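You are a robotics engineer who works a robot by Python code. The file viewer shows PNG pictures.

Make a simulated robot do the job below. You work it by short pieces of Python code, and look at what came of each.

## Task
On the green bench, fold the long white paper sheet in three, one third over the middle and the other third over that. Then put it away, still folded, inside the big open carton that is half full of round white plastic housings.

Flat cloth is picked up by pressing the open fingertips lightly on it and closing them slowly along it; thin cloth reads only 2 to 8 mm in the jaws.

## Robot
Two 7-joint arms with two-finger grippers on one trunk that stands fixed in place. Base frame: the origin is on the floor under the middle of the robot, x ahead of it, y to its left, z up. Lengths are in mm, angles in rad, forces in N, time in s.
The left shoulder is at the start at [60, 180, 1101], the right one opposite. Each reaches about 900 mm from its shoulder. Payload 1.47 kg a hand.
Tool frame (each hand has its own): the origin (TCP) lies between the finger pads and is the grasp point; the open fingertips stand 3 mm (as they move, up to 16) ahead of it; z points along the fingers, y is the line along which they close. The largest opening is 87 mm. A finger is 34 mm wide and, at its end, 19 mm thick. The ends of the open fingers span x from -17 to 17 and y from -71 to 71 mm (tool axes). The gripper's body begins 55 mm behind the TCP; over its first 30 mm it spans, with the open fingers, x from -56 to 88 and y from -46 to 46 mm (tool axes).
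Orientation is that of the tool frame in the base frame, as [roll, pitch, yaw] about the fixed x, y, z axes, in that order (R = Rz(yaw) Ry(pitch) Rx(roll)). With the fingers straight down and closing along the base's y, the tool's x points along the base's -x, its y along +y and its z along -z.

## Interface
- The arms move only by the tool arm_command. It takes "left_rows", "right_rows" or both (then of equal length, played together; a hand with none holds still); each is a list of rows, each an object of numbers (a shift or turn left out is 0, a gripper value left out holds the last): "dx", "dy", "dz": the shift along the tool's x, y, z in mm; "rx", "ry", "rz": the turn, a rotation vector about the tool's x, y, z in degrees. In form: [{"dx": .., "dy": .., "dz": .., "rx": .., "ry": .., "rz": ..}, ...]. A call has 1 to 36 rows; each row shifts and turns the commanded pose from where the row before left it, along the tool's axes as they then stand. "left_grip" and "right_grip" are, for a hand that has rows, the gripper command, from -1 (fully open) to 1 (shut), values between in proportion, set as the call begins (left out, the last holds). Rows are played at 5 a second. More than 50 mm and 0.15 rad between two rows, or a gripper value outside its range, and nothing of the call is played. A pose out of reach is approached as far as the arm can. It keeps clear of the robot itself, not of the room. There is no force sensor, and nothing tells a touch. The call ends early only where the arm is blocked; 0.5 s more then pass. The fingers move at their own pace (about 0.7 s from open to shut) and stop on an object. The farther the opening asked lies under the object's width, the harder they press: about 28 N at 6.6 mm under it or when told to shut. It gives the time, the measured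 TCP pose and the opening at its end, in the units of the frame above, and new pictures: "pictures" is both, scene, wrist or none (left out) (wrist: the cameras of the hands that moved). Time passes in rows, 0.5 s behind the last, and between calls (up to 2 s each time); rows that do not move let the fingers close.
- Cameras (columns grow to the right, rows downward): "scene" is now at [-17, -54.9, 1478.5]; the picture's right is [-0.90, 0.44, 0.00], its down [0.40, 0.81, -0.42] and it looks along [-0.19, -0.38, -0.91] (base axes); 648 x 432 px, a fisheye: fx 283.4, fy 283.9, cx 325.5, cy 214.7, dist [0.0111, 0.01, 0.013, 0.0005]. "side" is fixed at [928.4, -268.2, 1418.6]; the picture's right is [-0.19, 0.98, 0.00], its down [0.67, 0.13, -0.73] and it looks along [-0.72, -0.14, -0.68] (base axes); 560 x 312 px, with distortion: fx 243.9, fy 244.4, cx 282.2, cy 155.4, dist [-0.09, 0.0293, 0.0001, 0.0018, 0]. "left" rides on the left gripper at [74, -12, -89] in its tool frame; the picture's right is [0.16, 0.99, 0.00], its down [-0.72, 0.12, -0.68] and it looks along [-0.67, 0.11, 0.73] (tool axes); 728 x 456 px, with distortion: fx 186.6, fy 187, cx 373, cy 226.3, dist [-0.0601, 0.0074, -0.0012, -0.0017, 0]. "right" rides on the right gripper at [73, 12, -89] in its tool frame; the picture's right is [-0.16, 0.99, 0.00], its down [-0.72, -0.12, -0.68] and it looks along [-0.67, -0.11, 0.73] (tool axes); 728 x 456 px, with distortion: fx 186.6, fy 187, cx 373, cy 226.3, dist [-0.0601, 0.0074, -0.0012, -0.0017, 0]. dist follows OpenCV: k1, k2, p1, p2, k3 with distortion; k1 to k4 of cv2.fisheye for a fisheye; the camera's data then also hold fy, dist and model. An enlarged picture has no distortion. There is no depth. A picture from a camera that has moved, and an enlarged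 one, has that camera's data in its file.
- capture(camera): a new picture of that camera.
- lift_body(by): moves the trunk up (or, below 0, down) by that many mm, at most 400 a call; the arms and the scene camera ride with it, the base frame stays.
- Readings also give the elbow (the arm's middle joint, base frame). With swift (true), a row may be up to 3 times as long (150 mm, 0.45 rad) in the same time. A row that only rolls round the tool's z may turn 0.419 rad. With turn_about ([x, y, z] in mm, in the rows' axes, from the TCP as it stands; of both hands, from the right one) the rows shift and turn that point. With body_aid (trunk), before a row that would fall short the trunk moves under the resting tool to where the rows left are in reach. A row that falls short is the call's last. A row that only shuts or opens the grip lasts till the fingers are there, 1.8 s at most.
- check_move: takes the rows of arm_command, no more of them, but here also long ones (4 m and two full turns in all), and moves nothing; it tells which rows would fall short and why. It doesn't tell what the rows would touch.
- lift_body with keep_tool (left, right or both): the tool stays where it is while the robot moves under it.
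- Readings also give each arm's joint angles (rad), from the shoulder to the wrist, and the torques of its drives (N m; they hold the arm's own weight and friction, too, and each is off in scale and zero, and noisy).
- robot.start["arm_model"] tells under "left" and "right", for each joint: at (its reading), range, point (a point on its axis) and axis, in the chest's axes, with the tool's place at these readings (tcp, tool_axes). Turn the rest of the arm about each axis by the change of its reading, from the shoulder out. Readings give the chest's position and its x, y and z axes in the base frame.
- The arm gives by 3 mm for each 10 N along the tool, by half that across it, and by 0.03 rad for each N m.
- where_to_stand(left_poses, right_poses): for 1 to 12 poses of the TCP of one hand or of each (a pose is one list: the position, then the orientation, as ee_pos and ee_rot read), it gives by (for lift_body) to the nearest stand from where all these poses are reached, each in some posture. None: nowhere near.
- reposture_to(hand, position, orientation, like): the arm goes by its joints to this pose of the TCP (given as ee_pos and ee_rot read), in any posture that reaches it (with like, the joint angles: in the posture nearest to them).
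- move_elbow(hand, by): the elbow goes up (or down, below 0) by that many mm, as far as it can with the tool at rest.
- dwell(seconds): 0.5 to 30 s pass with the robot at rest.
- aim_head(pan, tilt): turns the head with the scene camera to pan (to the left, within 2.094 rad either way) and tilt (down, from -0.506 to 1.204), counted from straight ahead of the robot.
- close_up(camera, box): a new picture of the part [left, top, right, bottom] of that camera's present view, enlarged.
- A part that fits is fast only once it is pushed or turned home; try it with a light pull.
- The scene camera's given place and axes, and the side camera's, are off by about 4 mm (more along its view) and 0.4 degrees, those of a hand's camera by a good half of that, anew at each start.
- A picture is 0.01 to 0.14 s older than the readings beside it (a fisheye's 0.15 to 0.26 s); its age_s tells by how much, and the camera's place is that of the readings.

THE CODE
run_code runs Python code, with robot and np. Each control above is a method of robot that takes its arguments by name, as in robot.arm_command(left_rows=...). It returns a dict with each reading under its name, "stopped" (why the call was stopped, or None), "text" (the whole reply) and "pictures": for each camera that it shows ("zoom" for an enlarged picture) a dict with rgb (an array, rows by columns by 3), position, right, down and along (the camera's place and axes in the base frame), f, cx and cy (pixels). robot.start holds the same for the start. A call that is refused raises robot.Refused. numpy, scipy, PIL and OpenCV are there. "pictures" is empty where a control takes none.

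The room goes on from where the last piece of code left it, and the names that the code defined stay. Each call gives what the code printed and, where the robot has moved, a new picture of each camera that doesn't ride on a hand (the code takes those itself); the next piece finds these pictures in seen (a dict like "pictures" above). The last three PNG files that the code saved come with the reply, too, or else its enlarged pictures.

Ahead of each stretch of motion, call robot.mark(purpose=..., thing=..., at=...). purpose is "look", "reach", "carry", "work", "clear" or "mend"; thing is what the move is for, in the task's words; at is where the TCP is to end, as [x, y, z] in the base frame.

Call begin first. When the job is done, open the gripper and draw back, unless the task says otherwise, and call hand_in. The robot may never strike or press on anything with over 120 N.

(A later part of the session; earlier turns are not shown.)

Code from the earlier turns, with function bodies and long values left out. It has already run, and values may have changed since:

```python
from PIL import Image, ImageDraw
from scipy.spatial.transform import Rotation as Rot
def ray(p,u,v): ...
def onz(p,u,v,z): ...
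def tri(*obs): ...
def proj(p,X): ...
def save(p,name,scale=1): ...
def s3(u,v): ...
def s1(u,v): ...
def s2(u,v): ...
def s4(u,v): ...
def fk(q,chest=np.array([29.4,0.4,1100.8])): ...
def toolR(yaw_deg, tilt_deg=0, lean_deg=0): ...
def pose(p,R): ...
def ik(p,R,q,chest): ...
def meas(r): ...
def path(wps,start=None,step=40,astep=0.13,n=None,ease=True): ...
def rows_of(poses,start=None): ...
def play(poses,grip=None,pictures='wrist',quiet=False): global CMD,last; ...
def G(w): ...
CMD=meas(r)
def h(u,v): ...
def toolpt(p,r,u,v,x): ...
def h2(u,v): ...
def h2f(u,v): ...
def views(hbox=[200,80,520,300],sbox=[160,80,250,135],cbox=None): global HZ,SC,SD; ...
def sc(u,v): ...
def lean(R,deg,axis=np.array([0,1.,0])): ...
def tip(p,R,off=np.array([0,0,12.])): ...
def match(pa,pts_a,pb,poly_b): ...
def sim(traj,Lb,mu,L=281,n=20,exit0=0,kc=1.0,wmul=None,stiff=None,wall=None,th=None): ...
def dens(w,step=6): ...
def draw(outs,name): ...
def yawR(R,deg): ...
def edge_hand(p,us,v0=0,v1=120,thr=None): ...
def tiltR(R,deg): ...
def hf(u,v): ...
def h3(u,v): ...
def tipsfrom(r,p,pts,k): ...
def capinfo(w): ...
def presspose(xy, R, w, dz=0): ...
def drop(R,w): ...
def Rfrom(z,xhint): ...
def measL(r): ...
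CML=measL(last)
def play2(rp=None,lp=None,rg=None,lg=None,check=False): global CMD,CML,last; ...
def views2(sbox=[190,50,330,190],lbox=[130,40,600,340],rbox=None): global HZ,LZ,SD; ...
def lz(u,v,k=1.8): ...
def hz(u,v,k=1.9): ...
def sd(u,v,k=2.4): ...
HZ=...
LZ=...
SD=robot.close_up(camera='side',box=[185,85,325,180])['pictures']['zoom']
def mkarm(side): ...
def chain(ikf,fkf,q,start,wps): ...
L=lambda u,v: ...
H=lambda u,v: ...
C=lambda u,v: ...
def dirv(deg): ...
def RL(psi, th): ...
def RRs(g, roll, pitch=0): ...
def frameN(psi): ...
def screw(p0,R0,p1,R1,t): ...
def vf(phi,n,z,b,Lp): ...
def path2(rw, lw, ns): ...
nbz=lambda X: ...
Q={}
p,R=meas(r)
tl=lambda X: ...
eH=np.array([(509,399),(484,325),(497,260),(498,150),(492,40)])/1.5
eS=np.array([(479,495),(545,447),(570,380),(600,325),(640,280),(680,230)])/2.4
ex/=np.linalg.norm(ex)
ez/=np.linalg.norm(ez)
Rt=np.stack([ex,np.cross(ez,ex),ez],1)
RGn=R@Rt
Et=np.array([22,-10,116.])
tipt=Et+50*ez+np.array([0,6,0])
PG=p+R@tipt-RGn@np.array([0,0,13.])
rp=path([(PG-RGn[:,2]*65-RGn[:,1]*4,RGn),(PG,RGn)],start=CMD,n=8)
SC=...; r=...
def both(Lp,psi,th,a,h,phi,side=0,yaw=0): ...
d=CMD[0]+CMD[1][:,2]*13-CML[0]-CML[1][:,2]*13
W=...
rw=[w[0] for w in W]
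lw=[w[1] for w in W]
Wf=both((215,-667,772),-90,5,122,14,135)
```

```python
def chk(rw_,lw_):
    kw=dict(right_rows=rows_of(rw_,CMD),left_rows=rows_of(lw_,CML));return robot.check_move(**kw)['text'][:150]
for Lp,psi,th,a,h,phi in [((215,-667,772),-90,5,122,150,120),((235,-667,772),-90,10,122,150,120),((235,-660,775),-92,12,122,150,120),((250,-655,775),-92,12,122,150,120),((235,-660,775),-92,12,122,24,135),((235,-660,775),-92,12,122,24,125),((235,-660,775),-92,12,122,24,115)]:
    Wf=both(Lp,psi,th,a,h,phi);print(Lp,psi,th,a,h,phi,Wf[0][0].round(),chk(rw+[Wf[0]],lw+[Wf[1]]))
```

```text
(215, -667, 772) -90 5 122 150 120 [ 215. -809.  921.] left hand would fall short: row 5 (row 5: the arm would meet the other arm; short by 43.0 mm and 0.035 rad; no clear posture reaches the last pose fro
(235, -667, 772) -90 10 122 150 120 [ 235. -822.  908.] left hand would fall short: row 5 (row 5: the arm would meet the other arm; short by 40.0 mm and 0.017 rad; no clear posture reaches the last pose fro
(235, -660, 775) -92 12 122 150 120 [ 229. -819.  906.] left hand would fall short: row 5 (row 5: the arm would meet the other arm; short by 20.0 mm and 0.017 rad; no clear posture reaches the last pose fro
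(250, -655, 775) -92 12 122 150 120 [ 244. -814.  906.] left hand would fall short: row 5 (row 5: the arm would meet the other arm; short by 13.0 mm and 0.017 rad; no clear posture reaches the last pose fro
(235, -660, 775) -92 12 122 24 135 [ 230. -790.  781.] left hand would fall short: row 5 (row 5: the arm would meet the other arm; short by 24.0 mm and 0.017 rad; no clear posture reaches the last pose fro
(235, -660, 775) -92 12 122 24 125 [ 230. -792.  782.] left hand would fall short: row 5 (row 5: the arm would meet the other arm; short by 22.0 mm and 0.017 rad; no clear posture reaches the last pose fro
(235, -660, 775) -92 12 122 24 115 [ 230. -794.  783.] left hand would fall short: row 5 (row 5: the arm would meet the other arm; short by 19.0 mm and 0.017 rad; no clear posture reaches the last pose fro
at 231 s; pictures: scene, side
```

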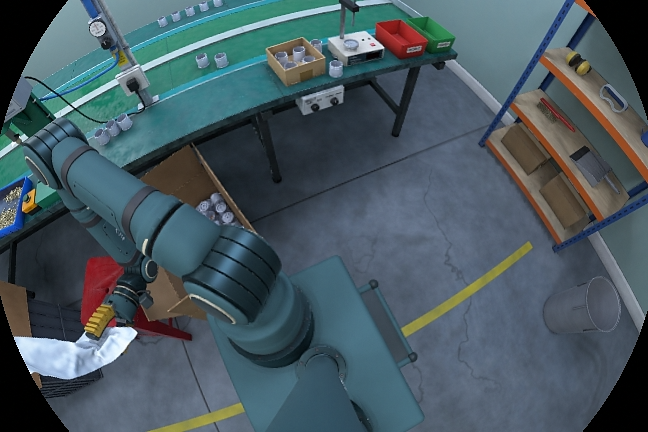

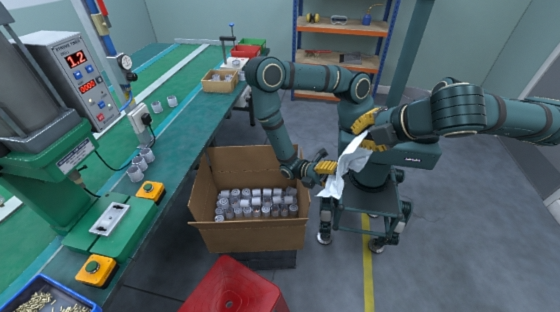

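```python
import re
for x,y,z,psi,th in [(270,-655,775,-92,10),(270,-645,775,-92,10),(270,-645,775,-100,10),(260,-640,775,-95,5),(290,-650,775,-95,10),(290,-650,790,-95,15),(270,-655,790,-95,15),(270,-660,800,-95,15),(250,-630,775,-92,8),(280,-640,768,-100,5)]:
    Wf=both((x,y,z),psi,th,122,24+th*.3,130);t=chk(rw[:3]+[Wf[0]],lw[:3]+[Wf[1]]);print(x,y,z,psi,th,Wf[0][0].round(),t[:120])
```

```text
270 -655 775 -92 10 [ 265. -786.  789.] left hand would fall short: row 4 (row 4: joint 2 at its end (1 is at the shoulder); short by 11.0 mm and 0.017 rad; no 
270 -645 775 -92 10 [ 265. -776.  789.] every row is in reach
270 -645 775 -100 10 [ 247. -774.  789.] left hand would fall short: row 4 (row 4: joint 2 at its end (1 is at the shoulder); short by 11.0 mm and 0.0 rad; no cl
260 -640 775 -95 5 [ 249. -769.  799.] every row is in reach
290 -650 775 -95 10 [ 279. -781.  789.] left hand would fall short: row 4 (row 4: the arm would meet the other arm; short by 18.0 mm and 0.017 rad; no clear pos
290 -650 790 -95 15 [ 278. -782.  794.] left hand would fall short: row 4 (row 4: joint 2 at its end (1 is at the shoulder); short by 9.0 mm and 0.0 rad; no cle
270 -655 790 -95 15 [ 258. -787.  794.] left hand would fall short: row 4 (row 4: joint 2 at its end (1 is at the shoulder); short by 8.0 mm and 0.0 rad; no cle
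270 -660 800 -95 15 [ 258. -792.  804.] left hand would fall short: row 4 (row 4: joint 2 at its end (1 is at the shoulder); short by 11.0 mm and 0.0 rad; no cl
250 -630 775 -92 8 [ 245. -760.  793.] every row is in reach
280 -640 768 -100 5 [ 258. -767.  792.] left hand would fall short: row 4 (row 4: joint 2 at its end (1 is at the shoulder); short by 18.0 mm and 0.017 rad; no
at 234 s; pictures: scene, side
```

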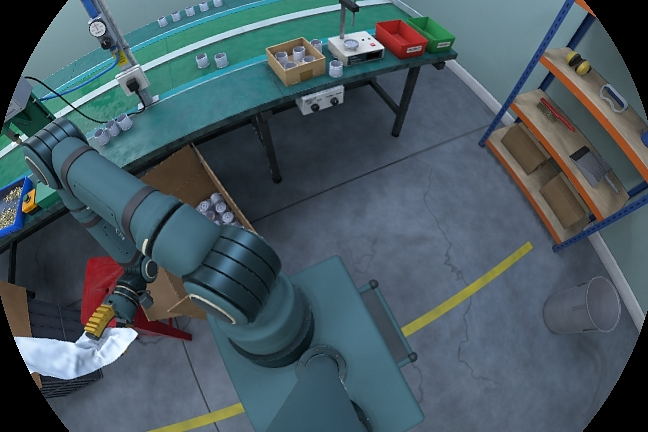

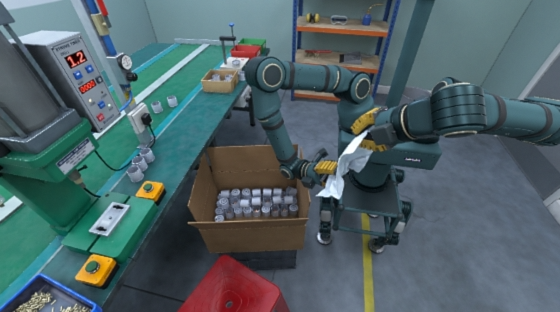

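```python
robot.mark(purpose='work',thing='paper sheet: fold the end third over the middle',at=[342,-498,961])
r=play2([(CMD[0]+CMD[1]@np.array([-2,2,2.]),CMD[1])]*4,rg=1)
W=[both((465,-200,1075),-124,50,198,-35,48,24),both((410,-330,1020),-112,38,166,48,98,12)]
rp,lp=path2([w[0] for w in W],[w[1] for w in W],[6,10])
for a,b in ((lp,CML),(rp,CMD)):
    rows=np.array([list(x.values()) for x in rows_of(a,b)]);print(np.linalg.norm(rows[:,:3],axis=1).max(),np.radians(np.linalg.norm(rows[:,3:],axis=1).max()))
print([np.linalg.norm(a[0]+13*a[1][:,2]-b[0]-13*b[1][:,2]).round() for a,b in zip(rp,lp)])
if play2(rp,lp,check=True):
    r=play2(rp,lp)
    views2(sbox=[200,90,330,200],lbox=[150,0,560,330],rbox=[150,0,600,330])
```

```text
right t 235.5 [ 412.6 -201.   868.9] err [-0.3  1.1  1.7] [-0.   0.3  0.3] w 0.1 q [0.78, 0.874, 0.054, 2.231, 1.309, 1.616, -1.517] elbow [278.6, -449.1, 1118.6]
left t 235.5 [ 479.8 -178.1 1093.4] err [-0.2 -3.1 -1.6] [0.  0.  0.3] w 0.2 q [0.059, 1.18, 1.363, 1.26, -0.534, 1.433, 0.483] elbow [401.4, 207.4, 1129.0]
20.122821869183582 0.02959210000448383
24.942715163620885 0.11002022974872172
[np.float64(220.0), np.float64(217.0), np.float64(214.0), np.float64(210.0), np.float64(207.0), np.float64(204.0), np.float64(201.0), np.float64(199.0), np.float64(196.0), np.float64(193.0), np.float64(190.0), np.float64(186.0), np.float64(183.0), np.float64(179.0), np.float64(176.0), np.float64(174.0), np.float64(173.0)]
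every row is in reach
right t 239.6 [ 330.1 -489.7  959.6] err [-2.4  0.   0.7] [ 0.2 -0.2 -0.2] w 0.1 q [0.661, 0.138, -0.326, 1.861, 0.305, 1.182, -0.754] elbow [121.4, -360.7, 1315.0]
left t 239.6 [ 410.9 -331.2 1018.2] err [ 0.9 -1.2 -1.8] [ 0.  -0.2  0.4] w 0.2 q [-0.122, 1.251, 1.178, 1.491, -0.721, 0.791, 0.899] elbow [401.8, 143.5, 1123.6]
at 241 s; pictures: scene, side, a.png, b.png, c.png
```

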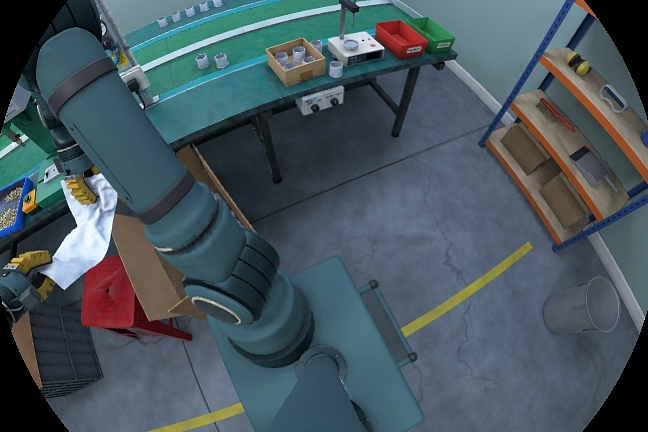

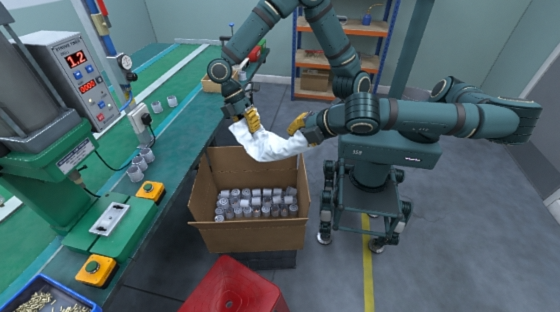

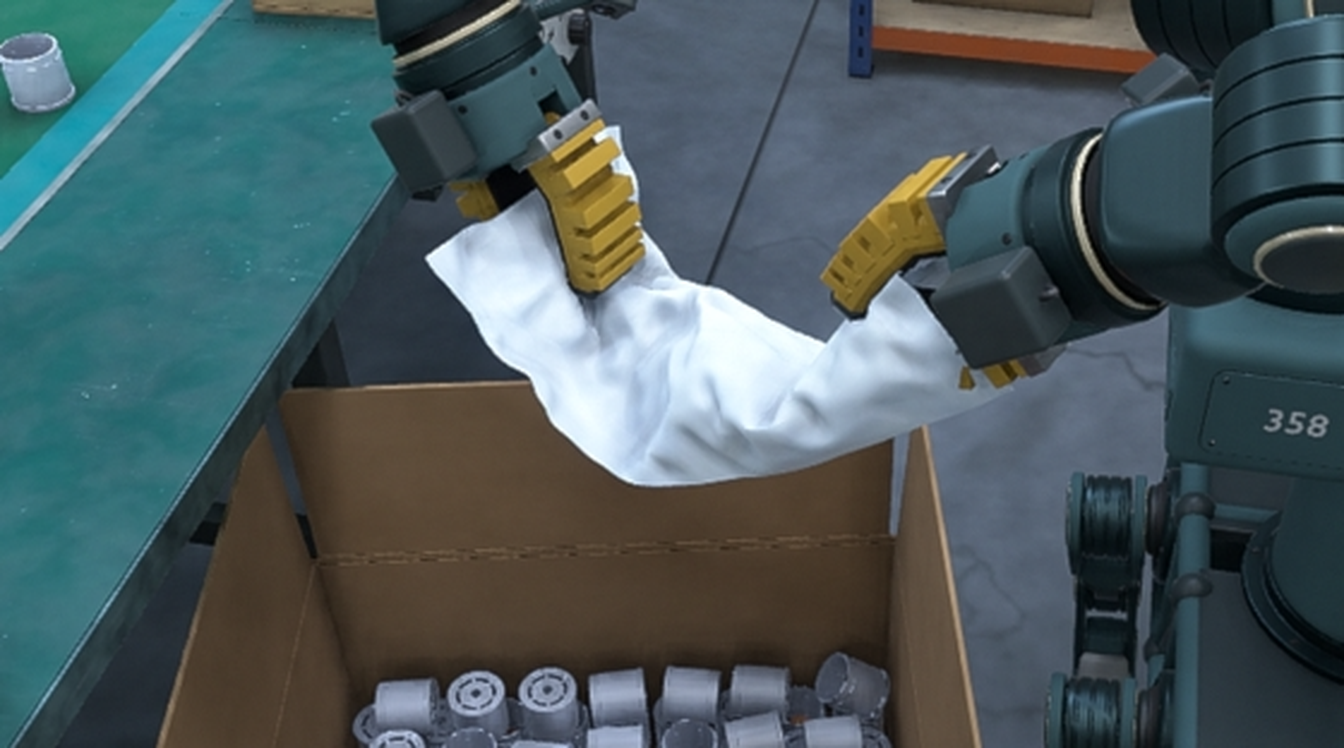

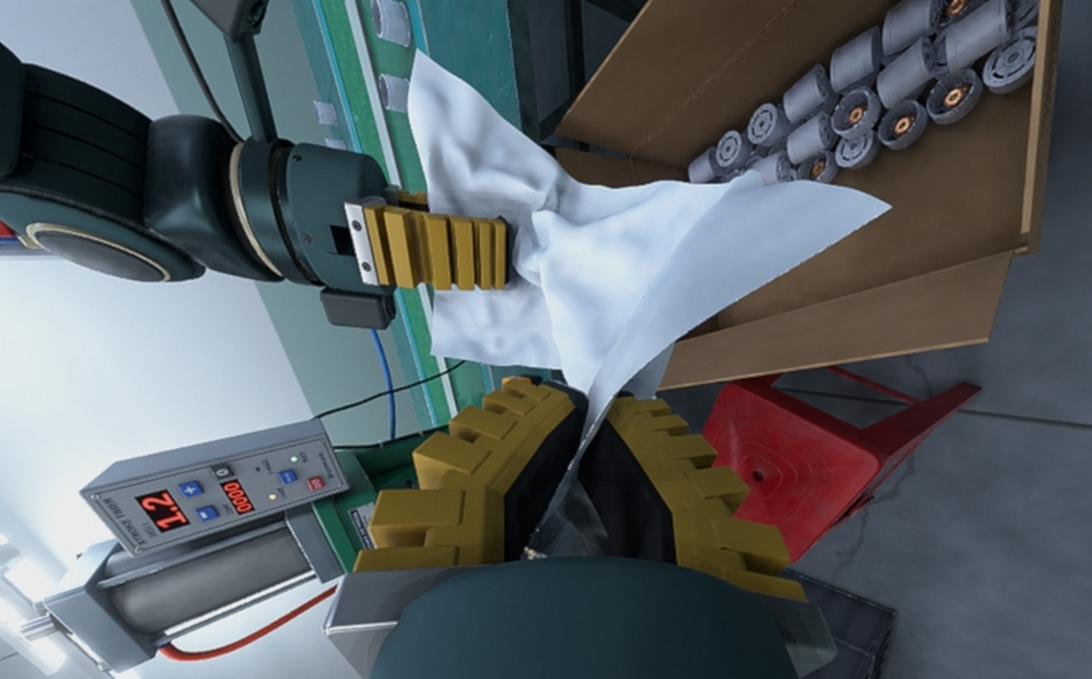

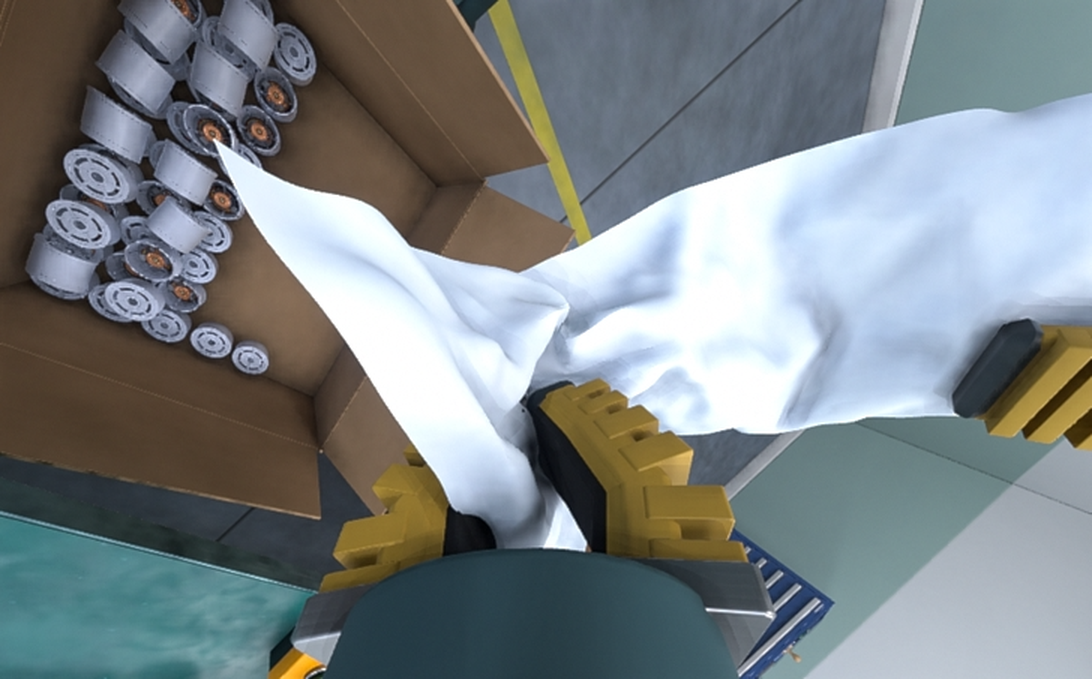

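```python
SC=robot.close_up(camera='scene',box=[20,160,150,300])['pictures']['zoom'];save(SC,'d.png',1.5)
LF=robot.close_up(camera='left',box=[260,0,560,300])['pictures']['zoom']
HF=robot.capture(camera='right')['pictures']['right'];save(HF,'e.png',1.8)
p,R=meas(r);pl,Rl=measL(r)
def ahs(X):
    d=np.array(X)-pl-13*Rl[:,2];return np.array([d@Rl[:,2],-d@Rl[:,1],d@Rl[:,0]]).round()
for nm,obs in [('NF',[sd(427,258),L(430,354)]),('NB',[sd(620,128),L(417,48),H(214,140)]),('buckle',[L(535,215),H(567,305)])]:
    X,e=tri(*obs);print(nm,X,e,ahs(X),tl(X),(proj(SC,X)*1.5).round())
eH=np.array([(214,140),(270,177),(365,203),(412,247),(520,272),(600,232),(690,185),(800,152),(980,108),(1090,100)])/1.5
eL=np.array([(417,48),(470,85),(510,125),(555,158),(580,183),(620,187),(670,180),(725,184),(752,171),(765,183),(830,183),(891,207)])/1.5
for X,e in match(HZ,eH,LZ,eL): print('back',e,ahs(X))
```

```text
NF [ 393.5 -532.  1000.2] [2.5, 2.5] [150. 105. -58.] [-75.   7. -43.] [[430. 267.]]
NB [ 241.7 -492.   978. ] [4.4, 2.8, 2.8] [178.  99.  98.] [ 81. -21. -34.] [[809. 240.]]
buckle [ 312.8 -452.   943. ] [5.6, 5.6] [150.  33.  47.] [30. 16. 29.] [[726. 386.]]
back [0.0, 0.0] [182.  99.  97.]
back [0.0, 0.0] [185.  89.  94.]
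back [0.0, 0.0] [ 306. -142.   84.]
back [0.0, 0.0] [184.  56.  78.]
back [0.0, 0.0] [169.  11.  59.]
back [0.0, 0.0] [140.  31.  71.]
back [0.0, 0.0] [120.  50.  79.]
back [0.0, 0.0] [101.  51.  81.]
back [0.0, 0.0] [72. 49. 82.]
back [0.0, 0.0] [49. 42. 80.]
at 244 s; pictures: d.png, e.png
```

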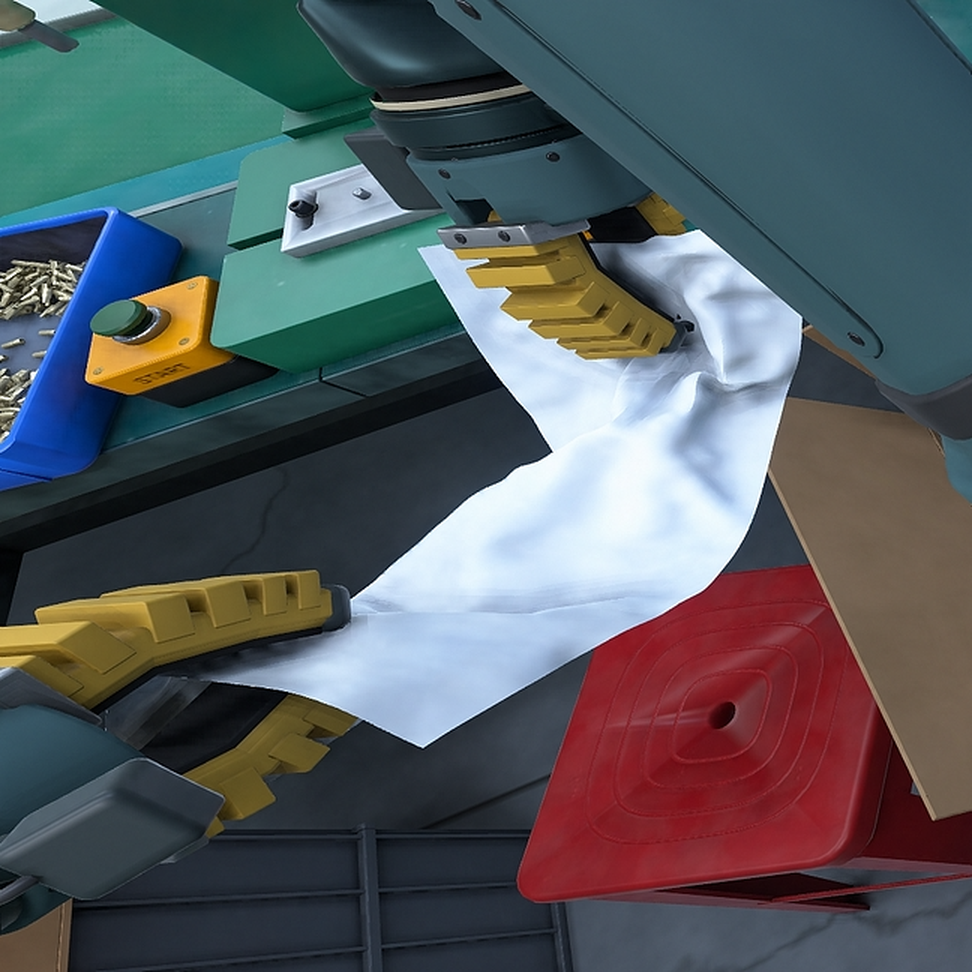

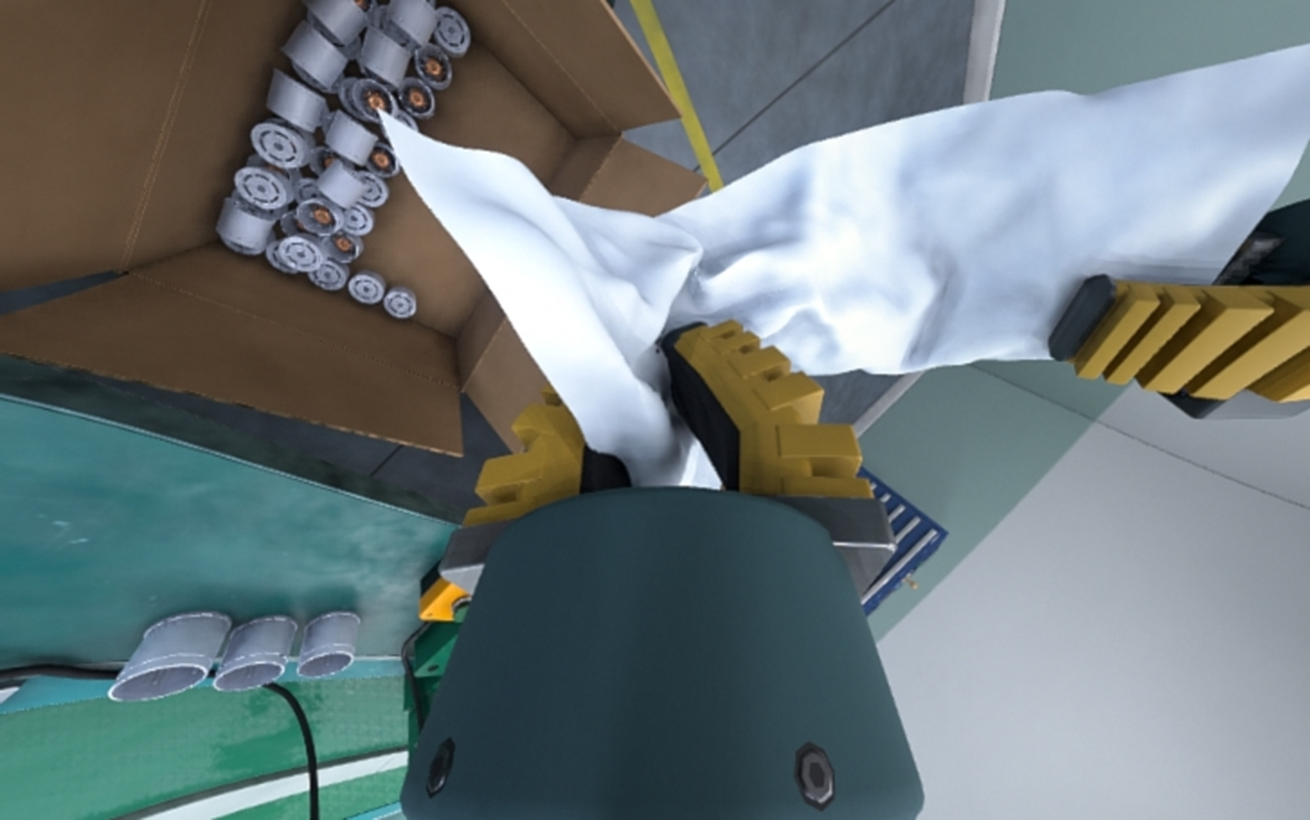

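```python
C=lambda u,v:(SC,u/1.5,v/1.5)
X,e=tri(C(422,748),L(891,207));print('A2',e,ahs(X))
eC=np.array([(422,748),(520,690),(610,635),(700,590),(735,550),(765,480),(785,400),(800,320)])/1.5
for X,e in match(SC,eC,LZ,eL): print('back',e,ahs(X))
eS=np.array([(427,258),(480,330),(530,375),(570,440),(640,485),(710,484),(780,476),(840,456),(900,432),(960,405),(1020,378)])/2.4
eC=np.array([(418,248),(470,330),(525,405),(552,452),(560,520),(500,600),(400,650),(200,720),(100,700)])/1.5
eL2=np.array([(430,354),(490,366),(562,372),(610,392),(655,398),(675,345)])/1.5
for X,e in match(SD,eS[:5],LZ,eL2): print('front',e,ahs(X))
# ridge
for X,e in match(SC,np.array([(350,612),(500,607),(620,592),(700,570)])/1.5,LZ,np.array([(585,395),(620,335),(660,270),(700,220),(735,183)])/1.5): print('ridge',e,ahs(X))
for u,v in eS[4:]:
    o,d=ray(SD,u,v)
    print([ahs(o+d*t) for t in (680,720,760)])
```

```text
A2 [4.0, 4.0] [-51. -19.  74.]
back [0.0, 0.0] [-50. -15.  75.]
back [0.0, 0.0] [-18. -19.  76.]
back [0.1, 0.1] [ 20. -25.  73.]
back [0.1, 0.1] [ 62. -34.  72.]
back [0.0, 0.0] [ 88. -29.  71.]
back [0.0, 0.0] [127. -12.  64.]
back [0.0, 0.0] [159.  19.  64.]
back [0.0, 0.0] [171.  59.  81.]
front [0.1, 0.1] [151. 103. -58.]
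front [0.1, 0.1] [149.  64. -59.]
front [0.1, 0.1] [143.  36. -54.]
front [0.1, 0.1] [145.   1. -55.]
front [0.0, 0.0] [124. -30. -52.]
ridge [4.6, 4.6] [4. 4. 9.]
ridge [0.0, 0.0] [ 28. -11.  28.]
ridge [0.0, 0.0] [ 54. -26.  46.]
ridge [0.0, 0.0] [ 87. -39.  49.]
[array([ 82., -16., -82.]), array([114., -27., -60.]), array([145., -37., -37.])]
[array([ 64., -32., -65.]), array([ 95., -43., -41.]), array([125., -54., -18.])]
[array([ 45., -44., -47.]), array([ 75., -56., -22.]), array([104., -68.,   2.])]
[array([ 27., -50., -29.]), array([ 55., -63.,  -3.]), array([ 84., -75.,  22.])]
[array([  8., -55., -10.]), array([ 35., -68.,  16.]), array([ 63., -80.,  42.])]
[array([-12., -58.,   8.]), array([ 14., -71.,  35.]), array([ 40., -84.,  63.])]
[array([-32., -61.,  25.]), array([ -7., -74.,  54.]), array([ 18., -87.,  82.])]
at 244 s; pictures: none, as the robot has not moved
```

```python
S2=robot.close_up(camera='side',box=[255,105,335,170])['pictures']['zoom'];
from PIL import ImageDraw
im=Image.fromarray(S2['rgb']).resize((int(560*2.4),int(312*2.4)),Image.LANCZOS);dr=ImageDraw.Draw(im)
def W_(a,h,s): return pl+Rl[:,2]*(13+a)-Rl[:,1]*h+Rl[:,0]*s
for nm,X in [('A2',W_(-51,-19,74)),('A1flat',W_(-45,0,-83)),('A1-30',W_(-45,-40,-70)),('tip',W_(0,0,0)),('f124',W_(124,-30,-52)),('f60',W_(60,-45,-60)),('f0',W_(0,-40,-70)),('b62',W_(62,-34,72))]:
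    u,v=proj(S2,X)[0]*2.4;dr.ellipse([u-4,v-4,u+4,v+4],fill='red');dr.text((u+6,v),nm,fill='yellow')
im.save('a.png')
L2=robot.capture(camera='left')['pictures']['left'];save(L2,'b.png',1.8)
```

```text
at 247 s; pictures: a.png, b.png
```

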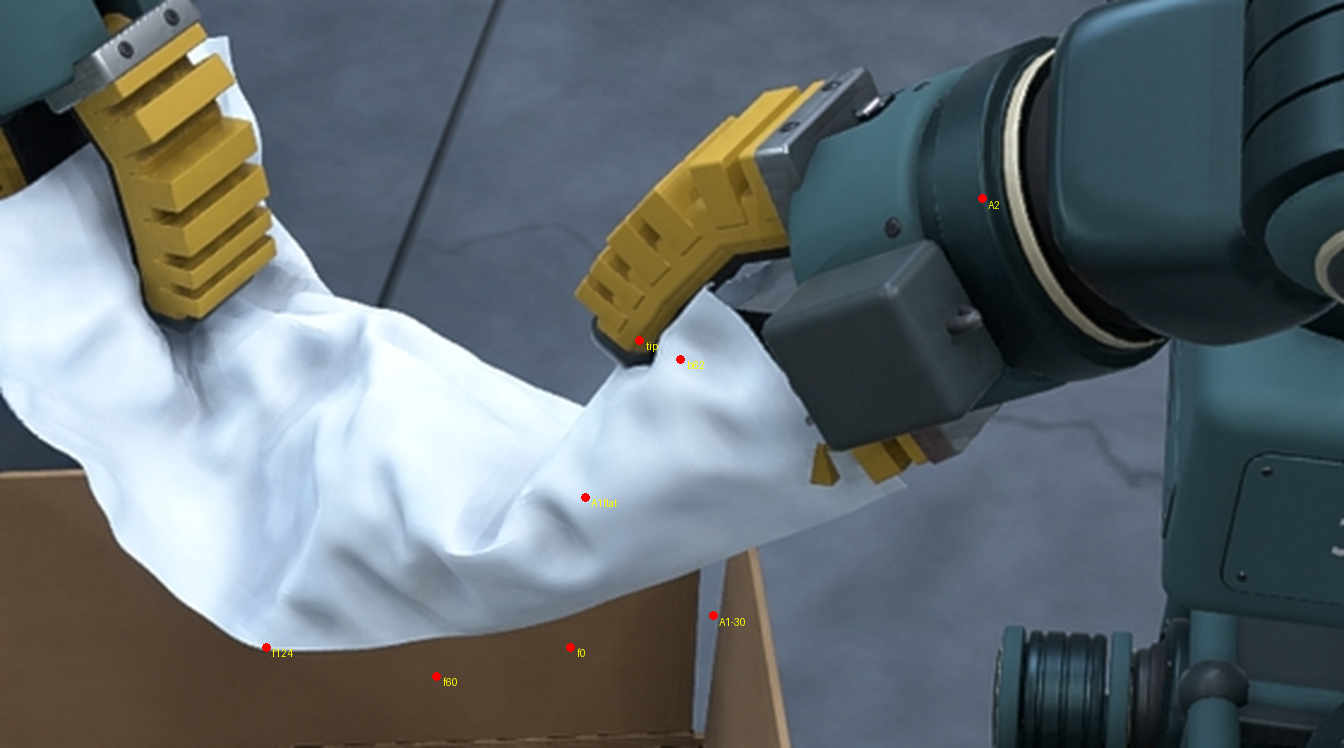

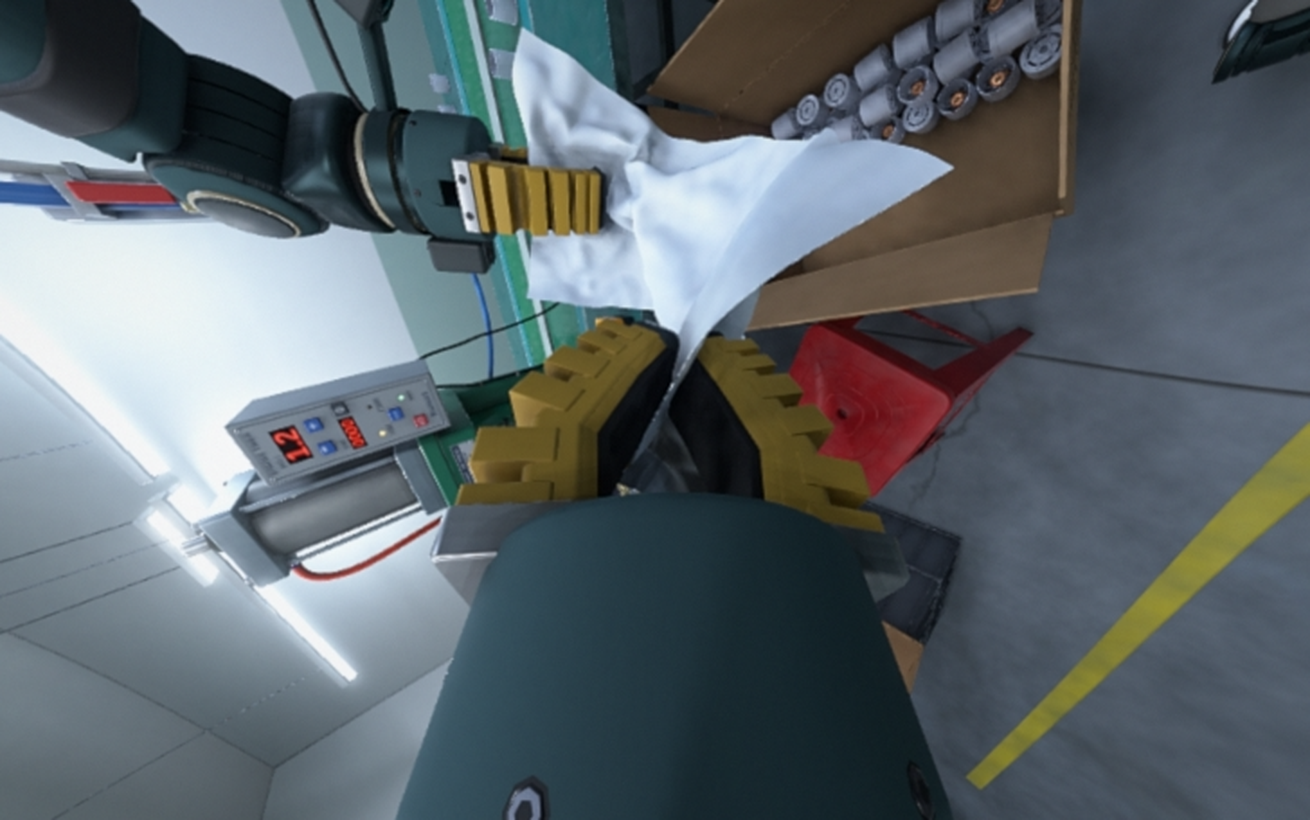

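```python
W=[both((325,-515,940),-101,22,152,50,114,5),both((262,-645,852),-93,10,140,50,126,0)]
rp,lp=path2([w[0] for w in W],[w[1] for w in W],[7,7])
print(rp[-1][0],rp[-1][1][:,2])
if play2(rp,lp,check=True):
    robot.mark(purpose='work',thing='paper sheet: lay the first fold on the green bench',at=list(map(float,rp[-1][0])))
    r=play2(rp,lp)
    views2(sbox=[160,90,260,175],lbox=[220,0,560,300],rbox=[200,0,700,330])
```

```text
[ 253.95810039 -798.44858563  886.35653907] [-0.02294257 -0.43777037 -0.89879405]
every row is in reach
right t 252.6 [ 252.2 -798.9  884.7] err [-1.8 -0.5 -1.7] [0.1 0.1 0.1] w 0.1 q [0.855, 0.49, -0.482, 1.452, -0.133, 0.499, -1.056] elbow [178.8, -436.4, 1232.2]
left t 252.6 [ 265.2 -649.1  852.9] err [ 3.2 -4.1  0.9] [-0.2  0.1  0.4] w 0.2 q [-0.841, 1.991, 1.244, 0.7, -0.991, -0.002, 0.967] elbow [251.2, -126.6, 946.3]
at 254 s; pictures: scene, side, a.png, b.png, c.png
```

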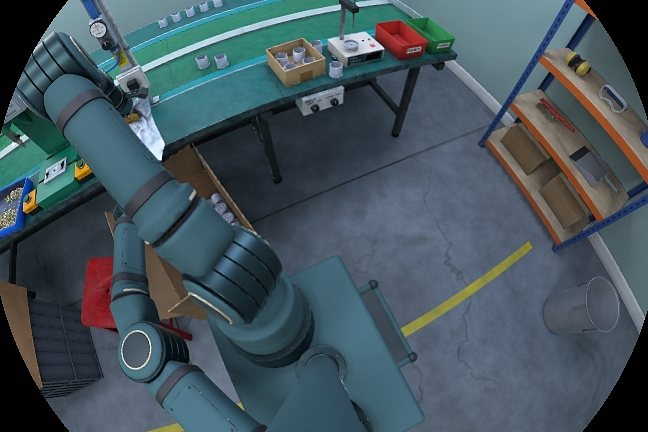

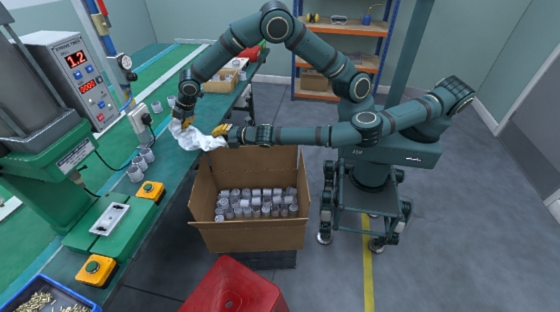

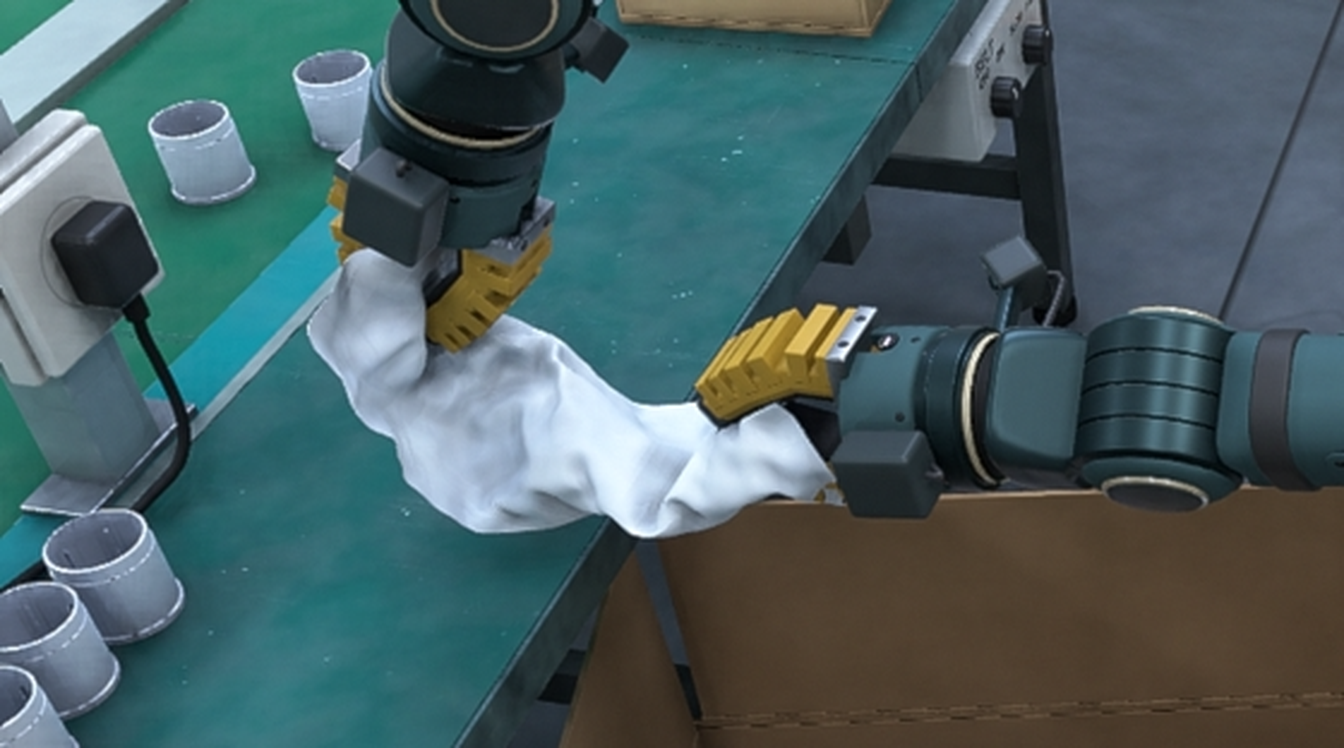

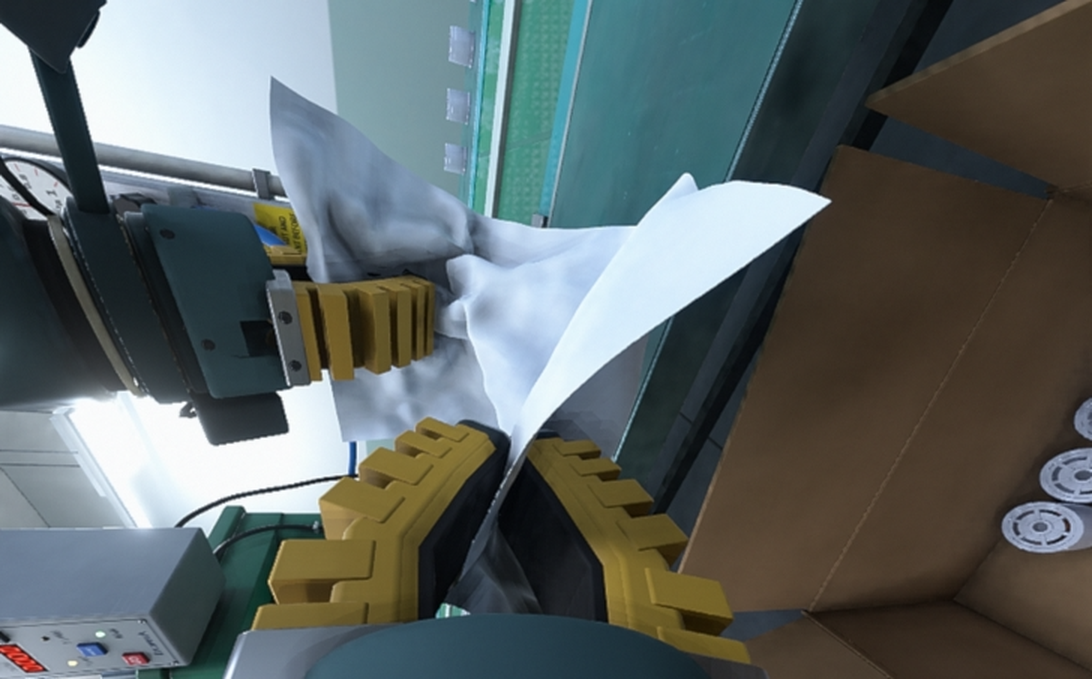

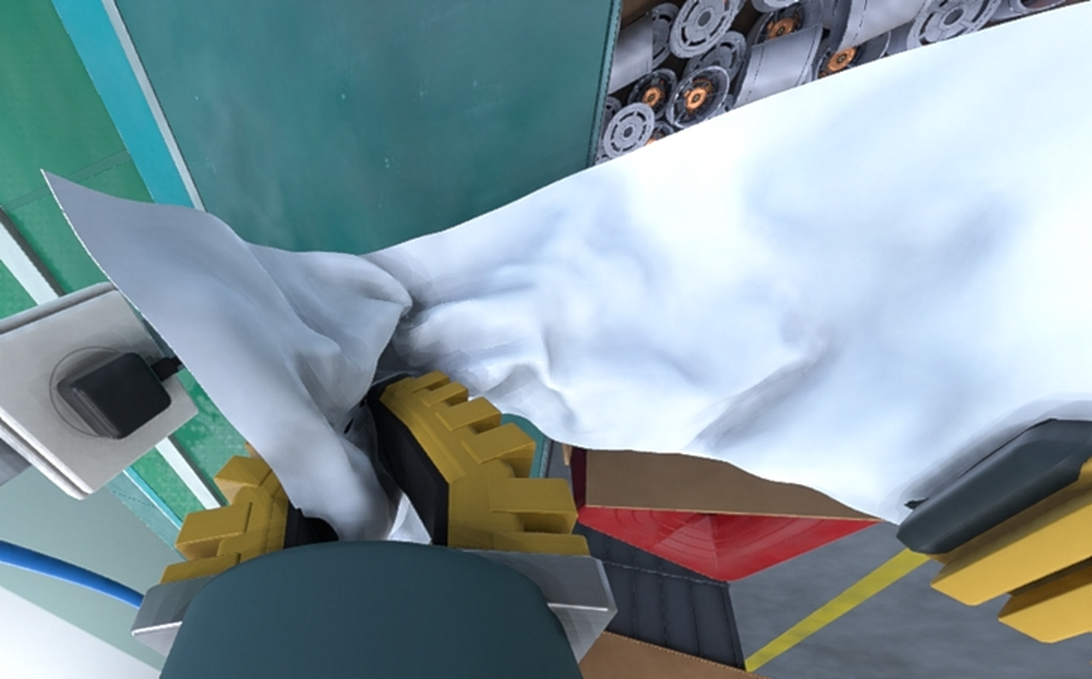

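```python
W=[both((262,-645,812),-93,10,178,62,116,0),both((262,-643,776),-93,8,190,66,112,0)]
rp,lp=path2([w[0] for w in W],[w[1] for w in W],[4,4])
print(rp[-1][0],rp[-1][1][:,2])
if play2(rp,lp,check=True):
    r=play2(rp,lp)
    views2(sbox=[150,100,250,185],lbox=[220,0,560,300],rbox=[200,0,700,330])
```

```text
[ 251.16306265 -849.78108278  825.71939748] [-0.01266121 -0.24159035 -0.97029573]
every row is in reach
right t 259.1 [ 249.  -849.3  824. ] err [-2.2  0.5 -1.7] [0.5 0.1 0.2] w 0.1 q [1.11, 0.773, -0.304, 0.976, 0.042, 0.852, -1.237] elbow [176.4, -497.9, 1137.9]
left t 259.1 [ 264.2 -645.5  775.7] err [ 2.2 -2.5 -0.3] [-0.2  0.1  0.2] w 0.2 q [-0.972, 2.063, 0.897, 0.466, -1.733, -0.279, 2.042] elbow [210.0, -138.4, 914.1]
at 261 s; pictures: scene, side, a.png, b.png, c.png
```

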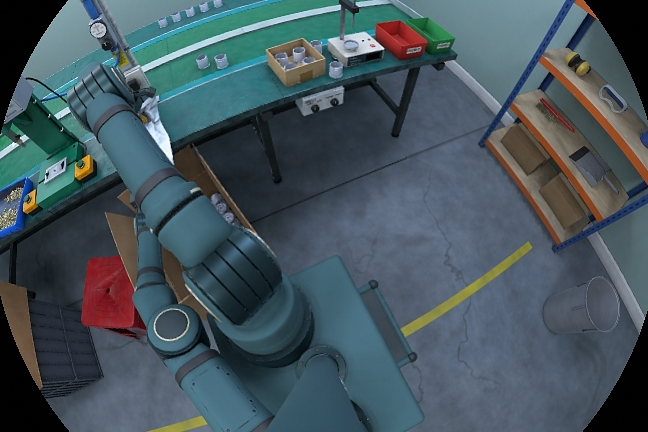

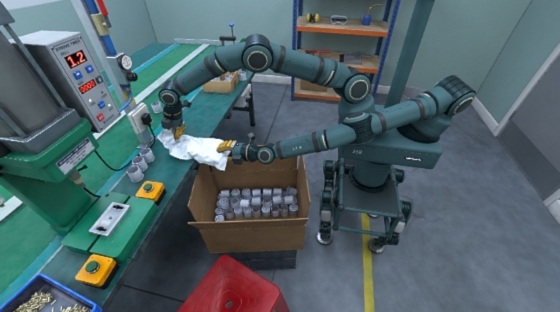

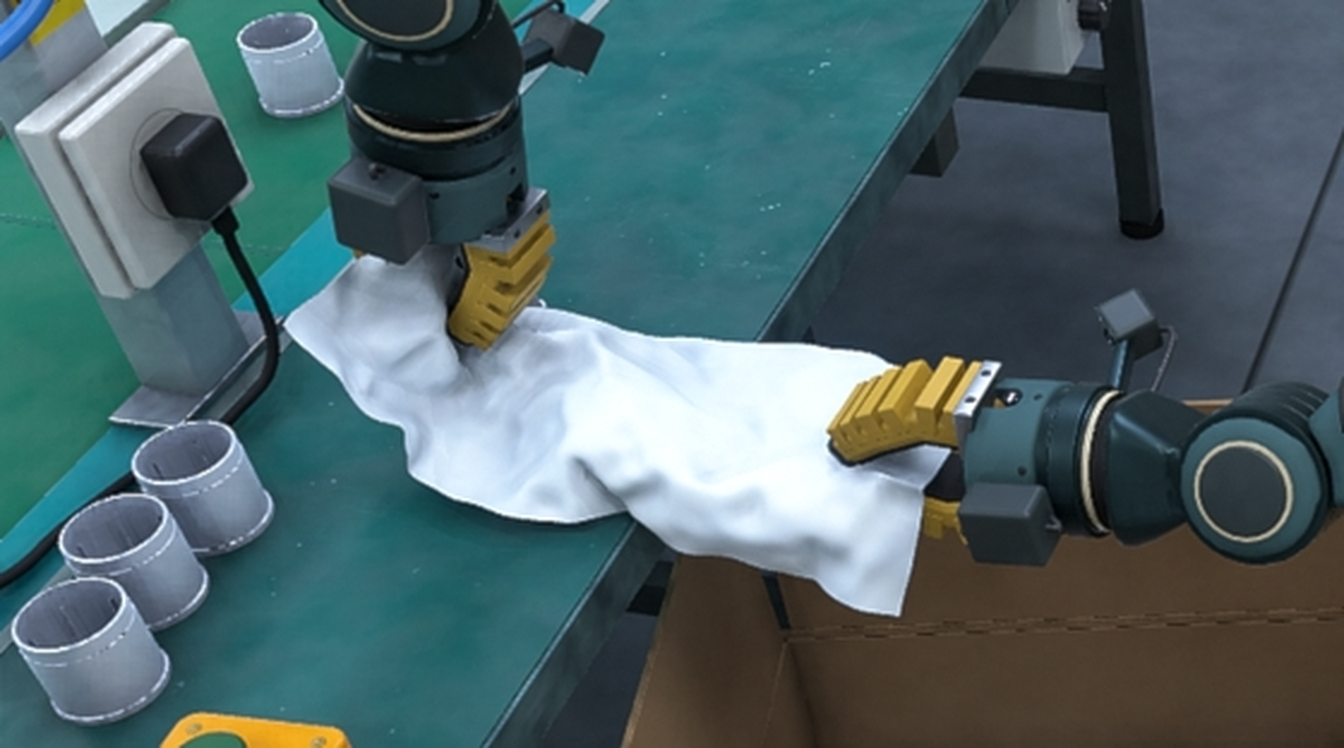

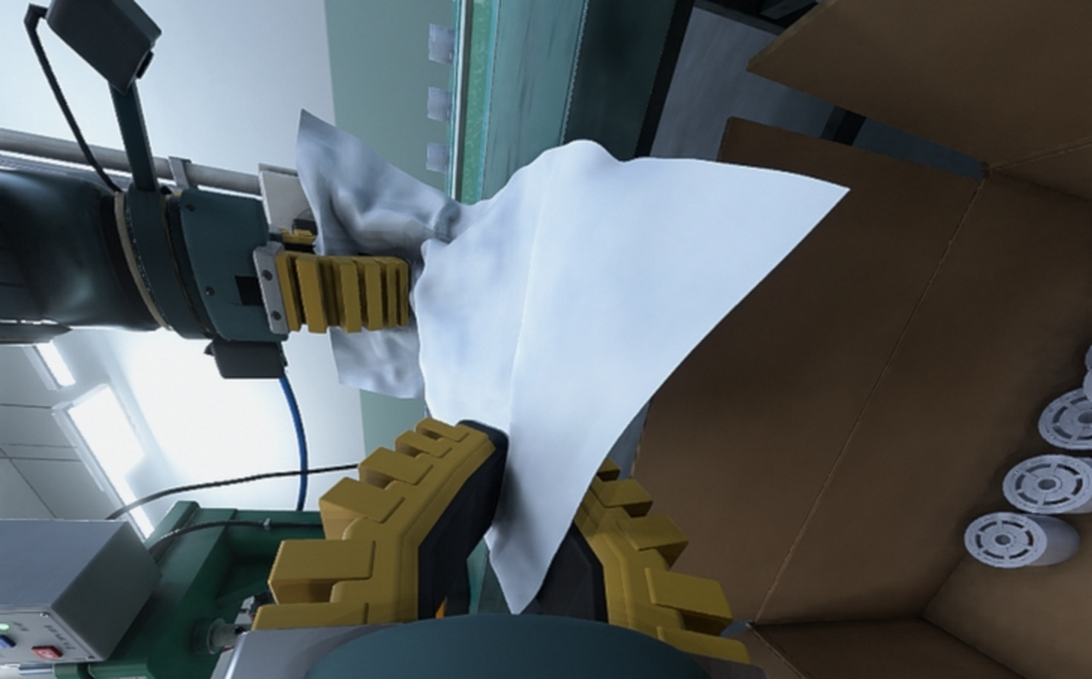

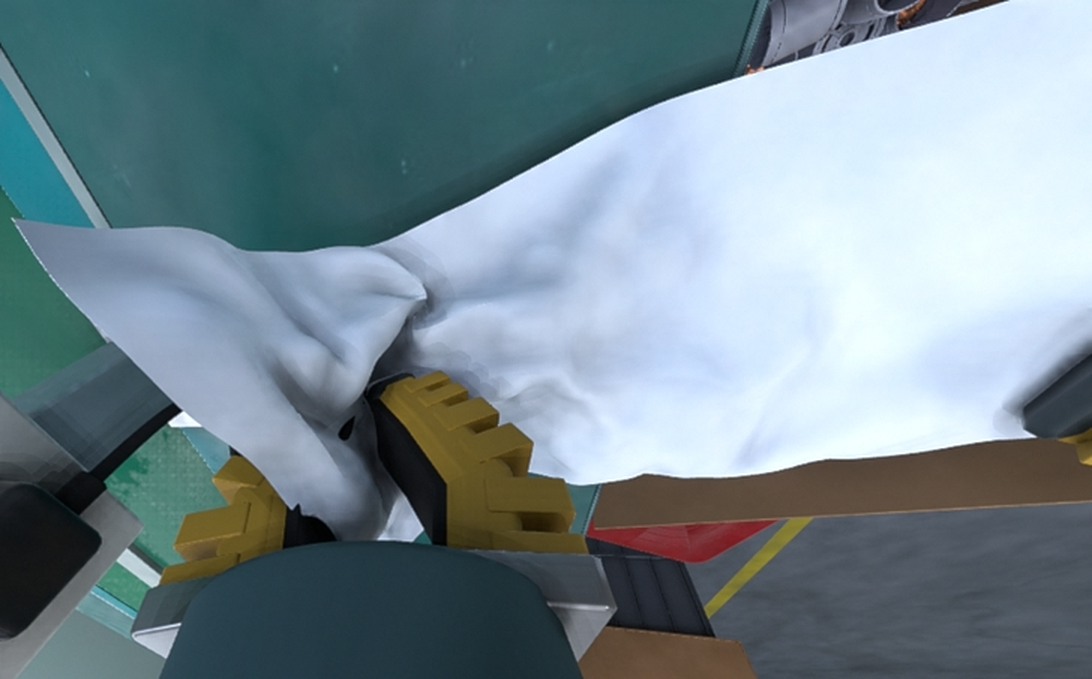

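```python
robot.mark(purpose='mend',thing='paper sheet: let go of the end, to press the ridge flat',at=list(map(float,CMD[0])))
r=play2([CMD]*4,rg=-1)
views2(sbox=[150,100,250,185],lbox=[220,0,560,300],rbox=[200,0,700,330])
```

```text
right t 262.4 [ 248.8 -849.1  824.4] err [-2.4  0.7 -1.3] [0.5 0.1 0.2] w 87.1 q [1.11, 0.771, -0.304, 0.976, 0.042, 0.853, -1.237] elbow [175.8, -501.9, 1137.5]
left t 262.4 [ 264.2 -645.4  775.8] err [ 2.2 -2.4 -0.2] [-0.2  0.1  0.2] w 0.2 q [-0.972, 2.063, 0.897, 0.464, -1.733, -0.279, 2.044] elbow [209.7, -141.6, 914.8]
at 264 s; pictures: scene, side, a.png, b.png, c.png
```

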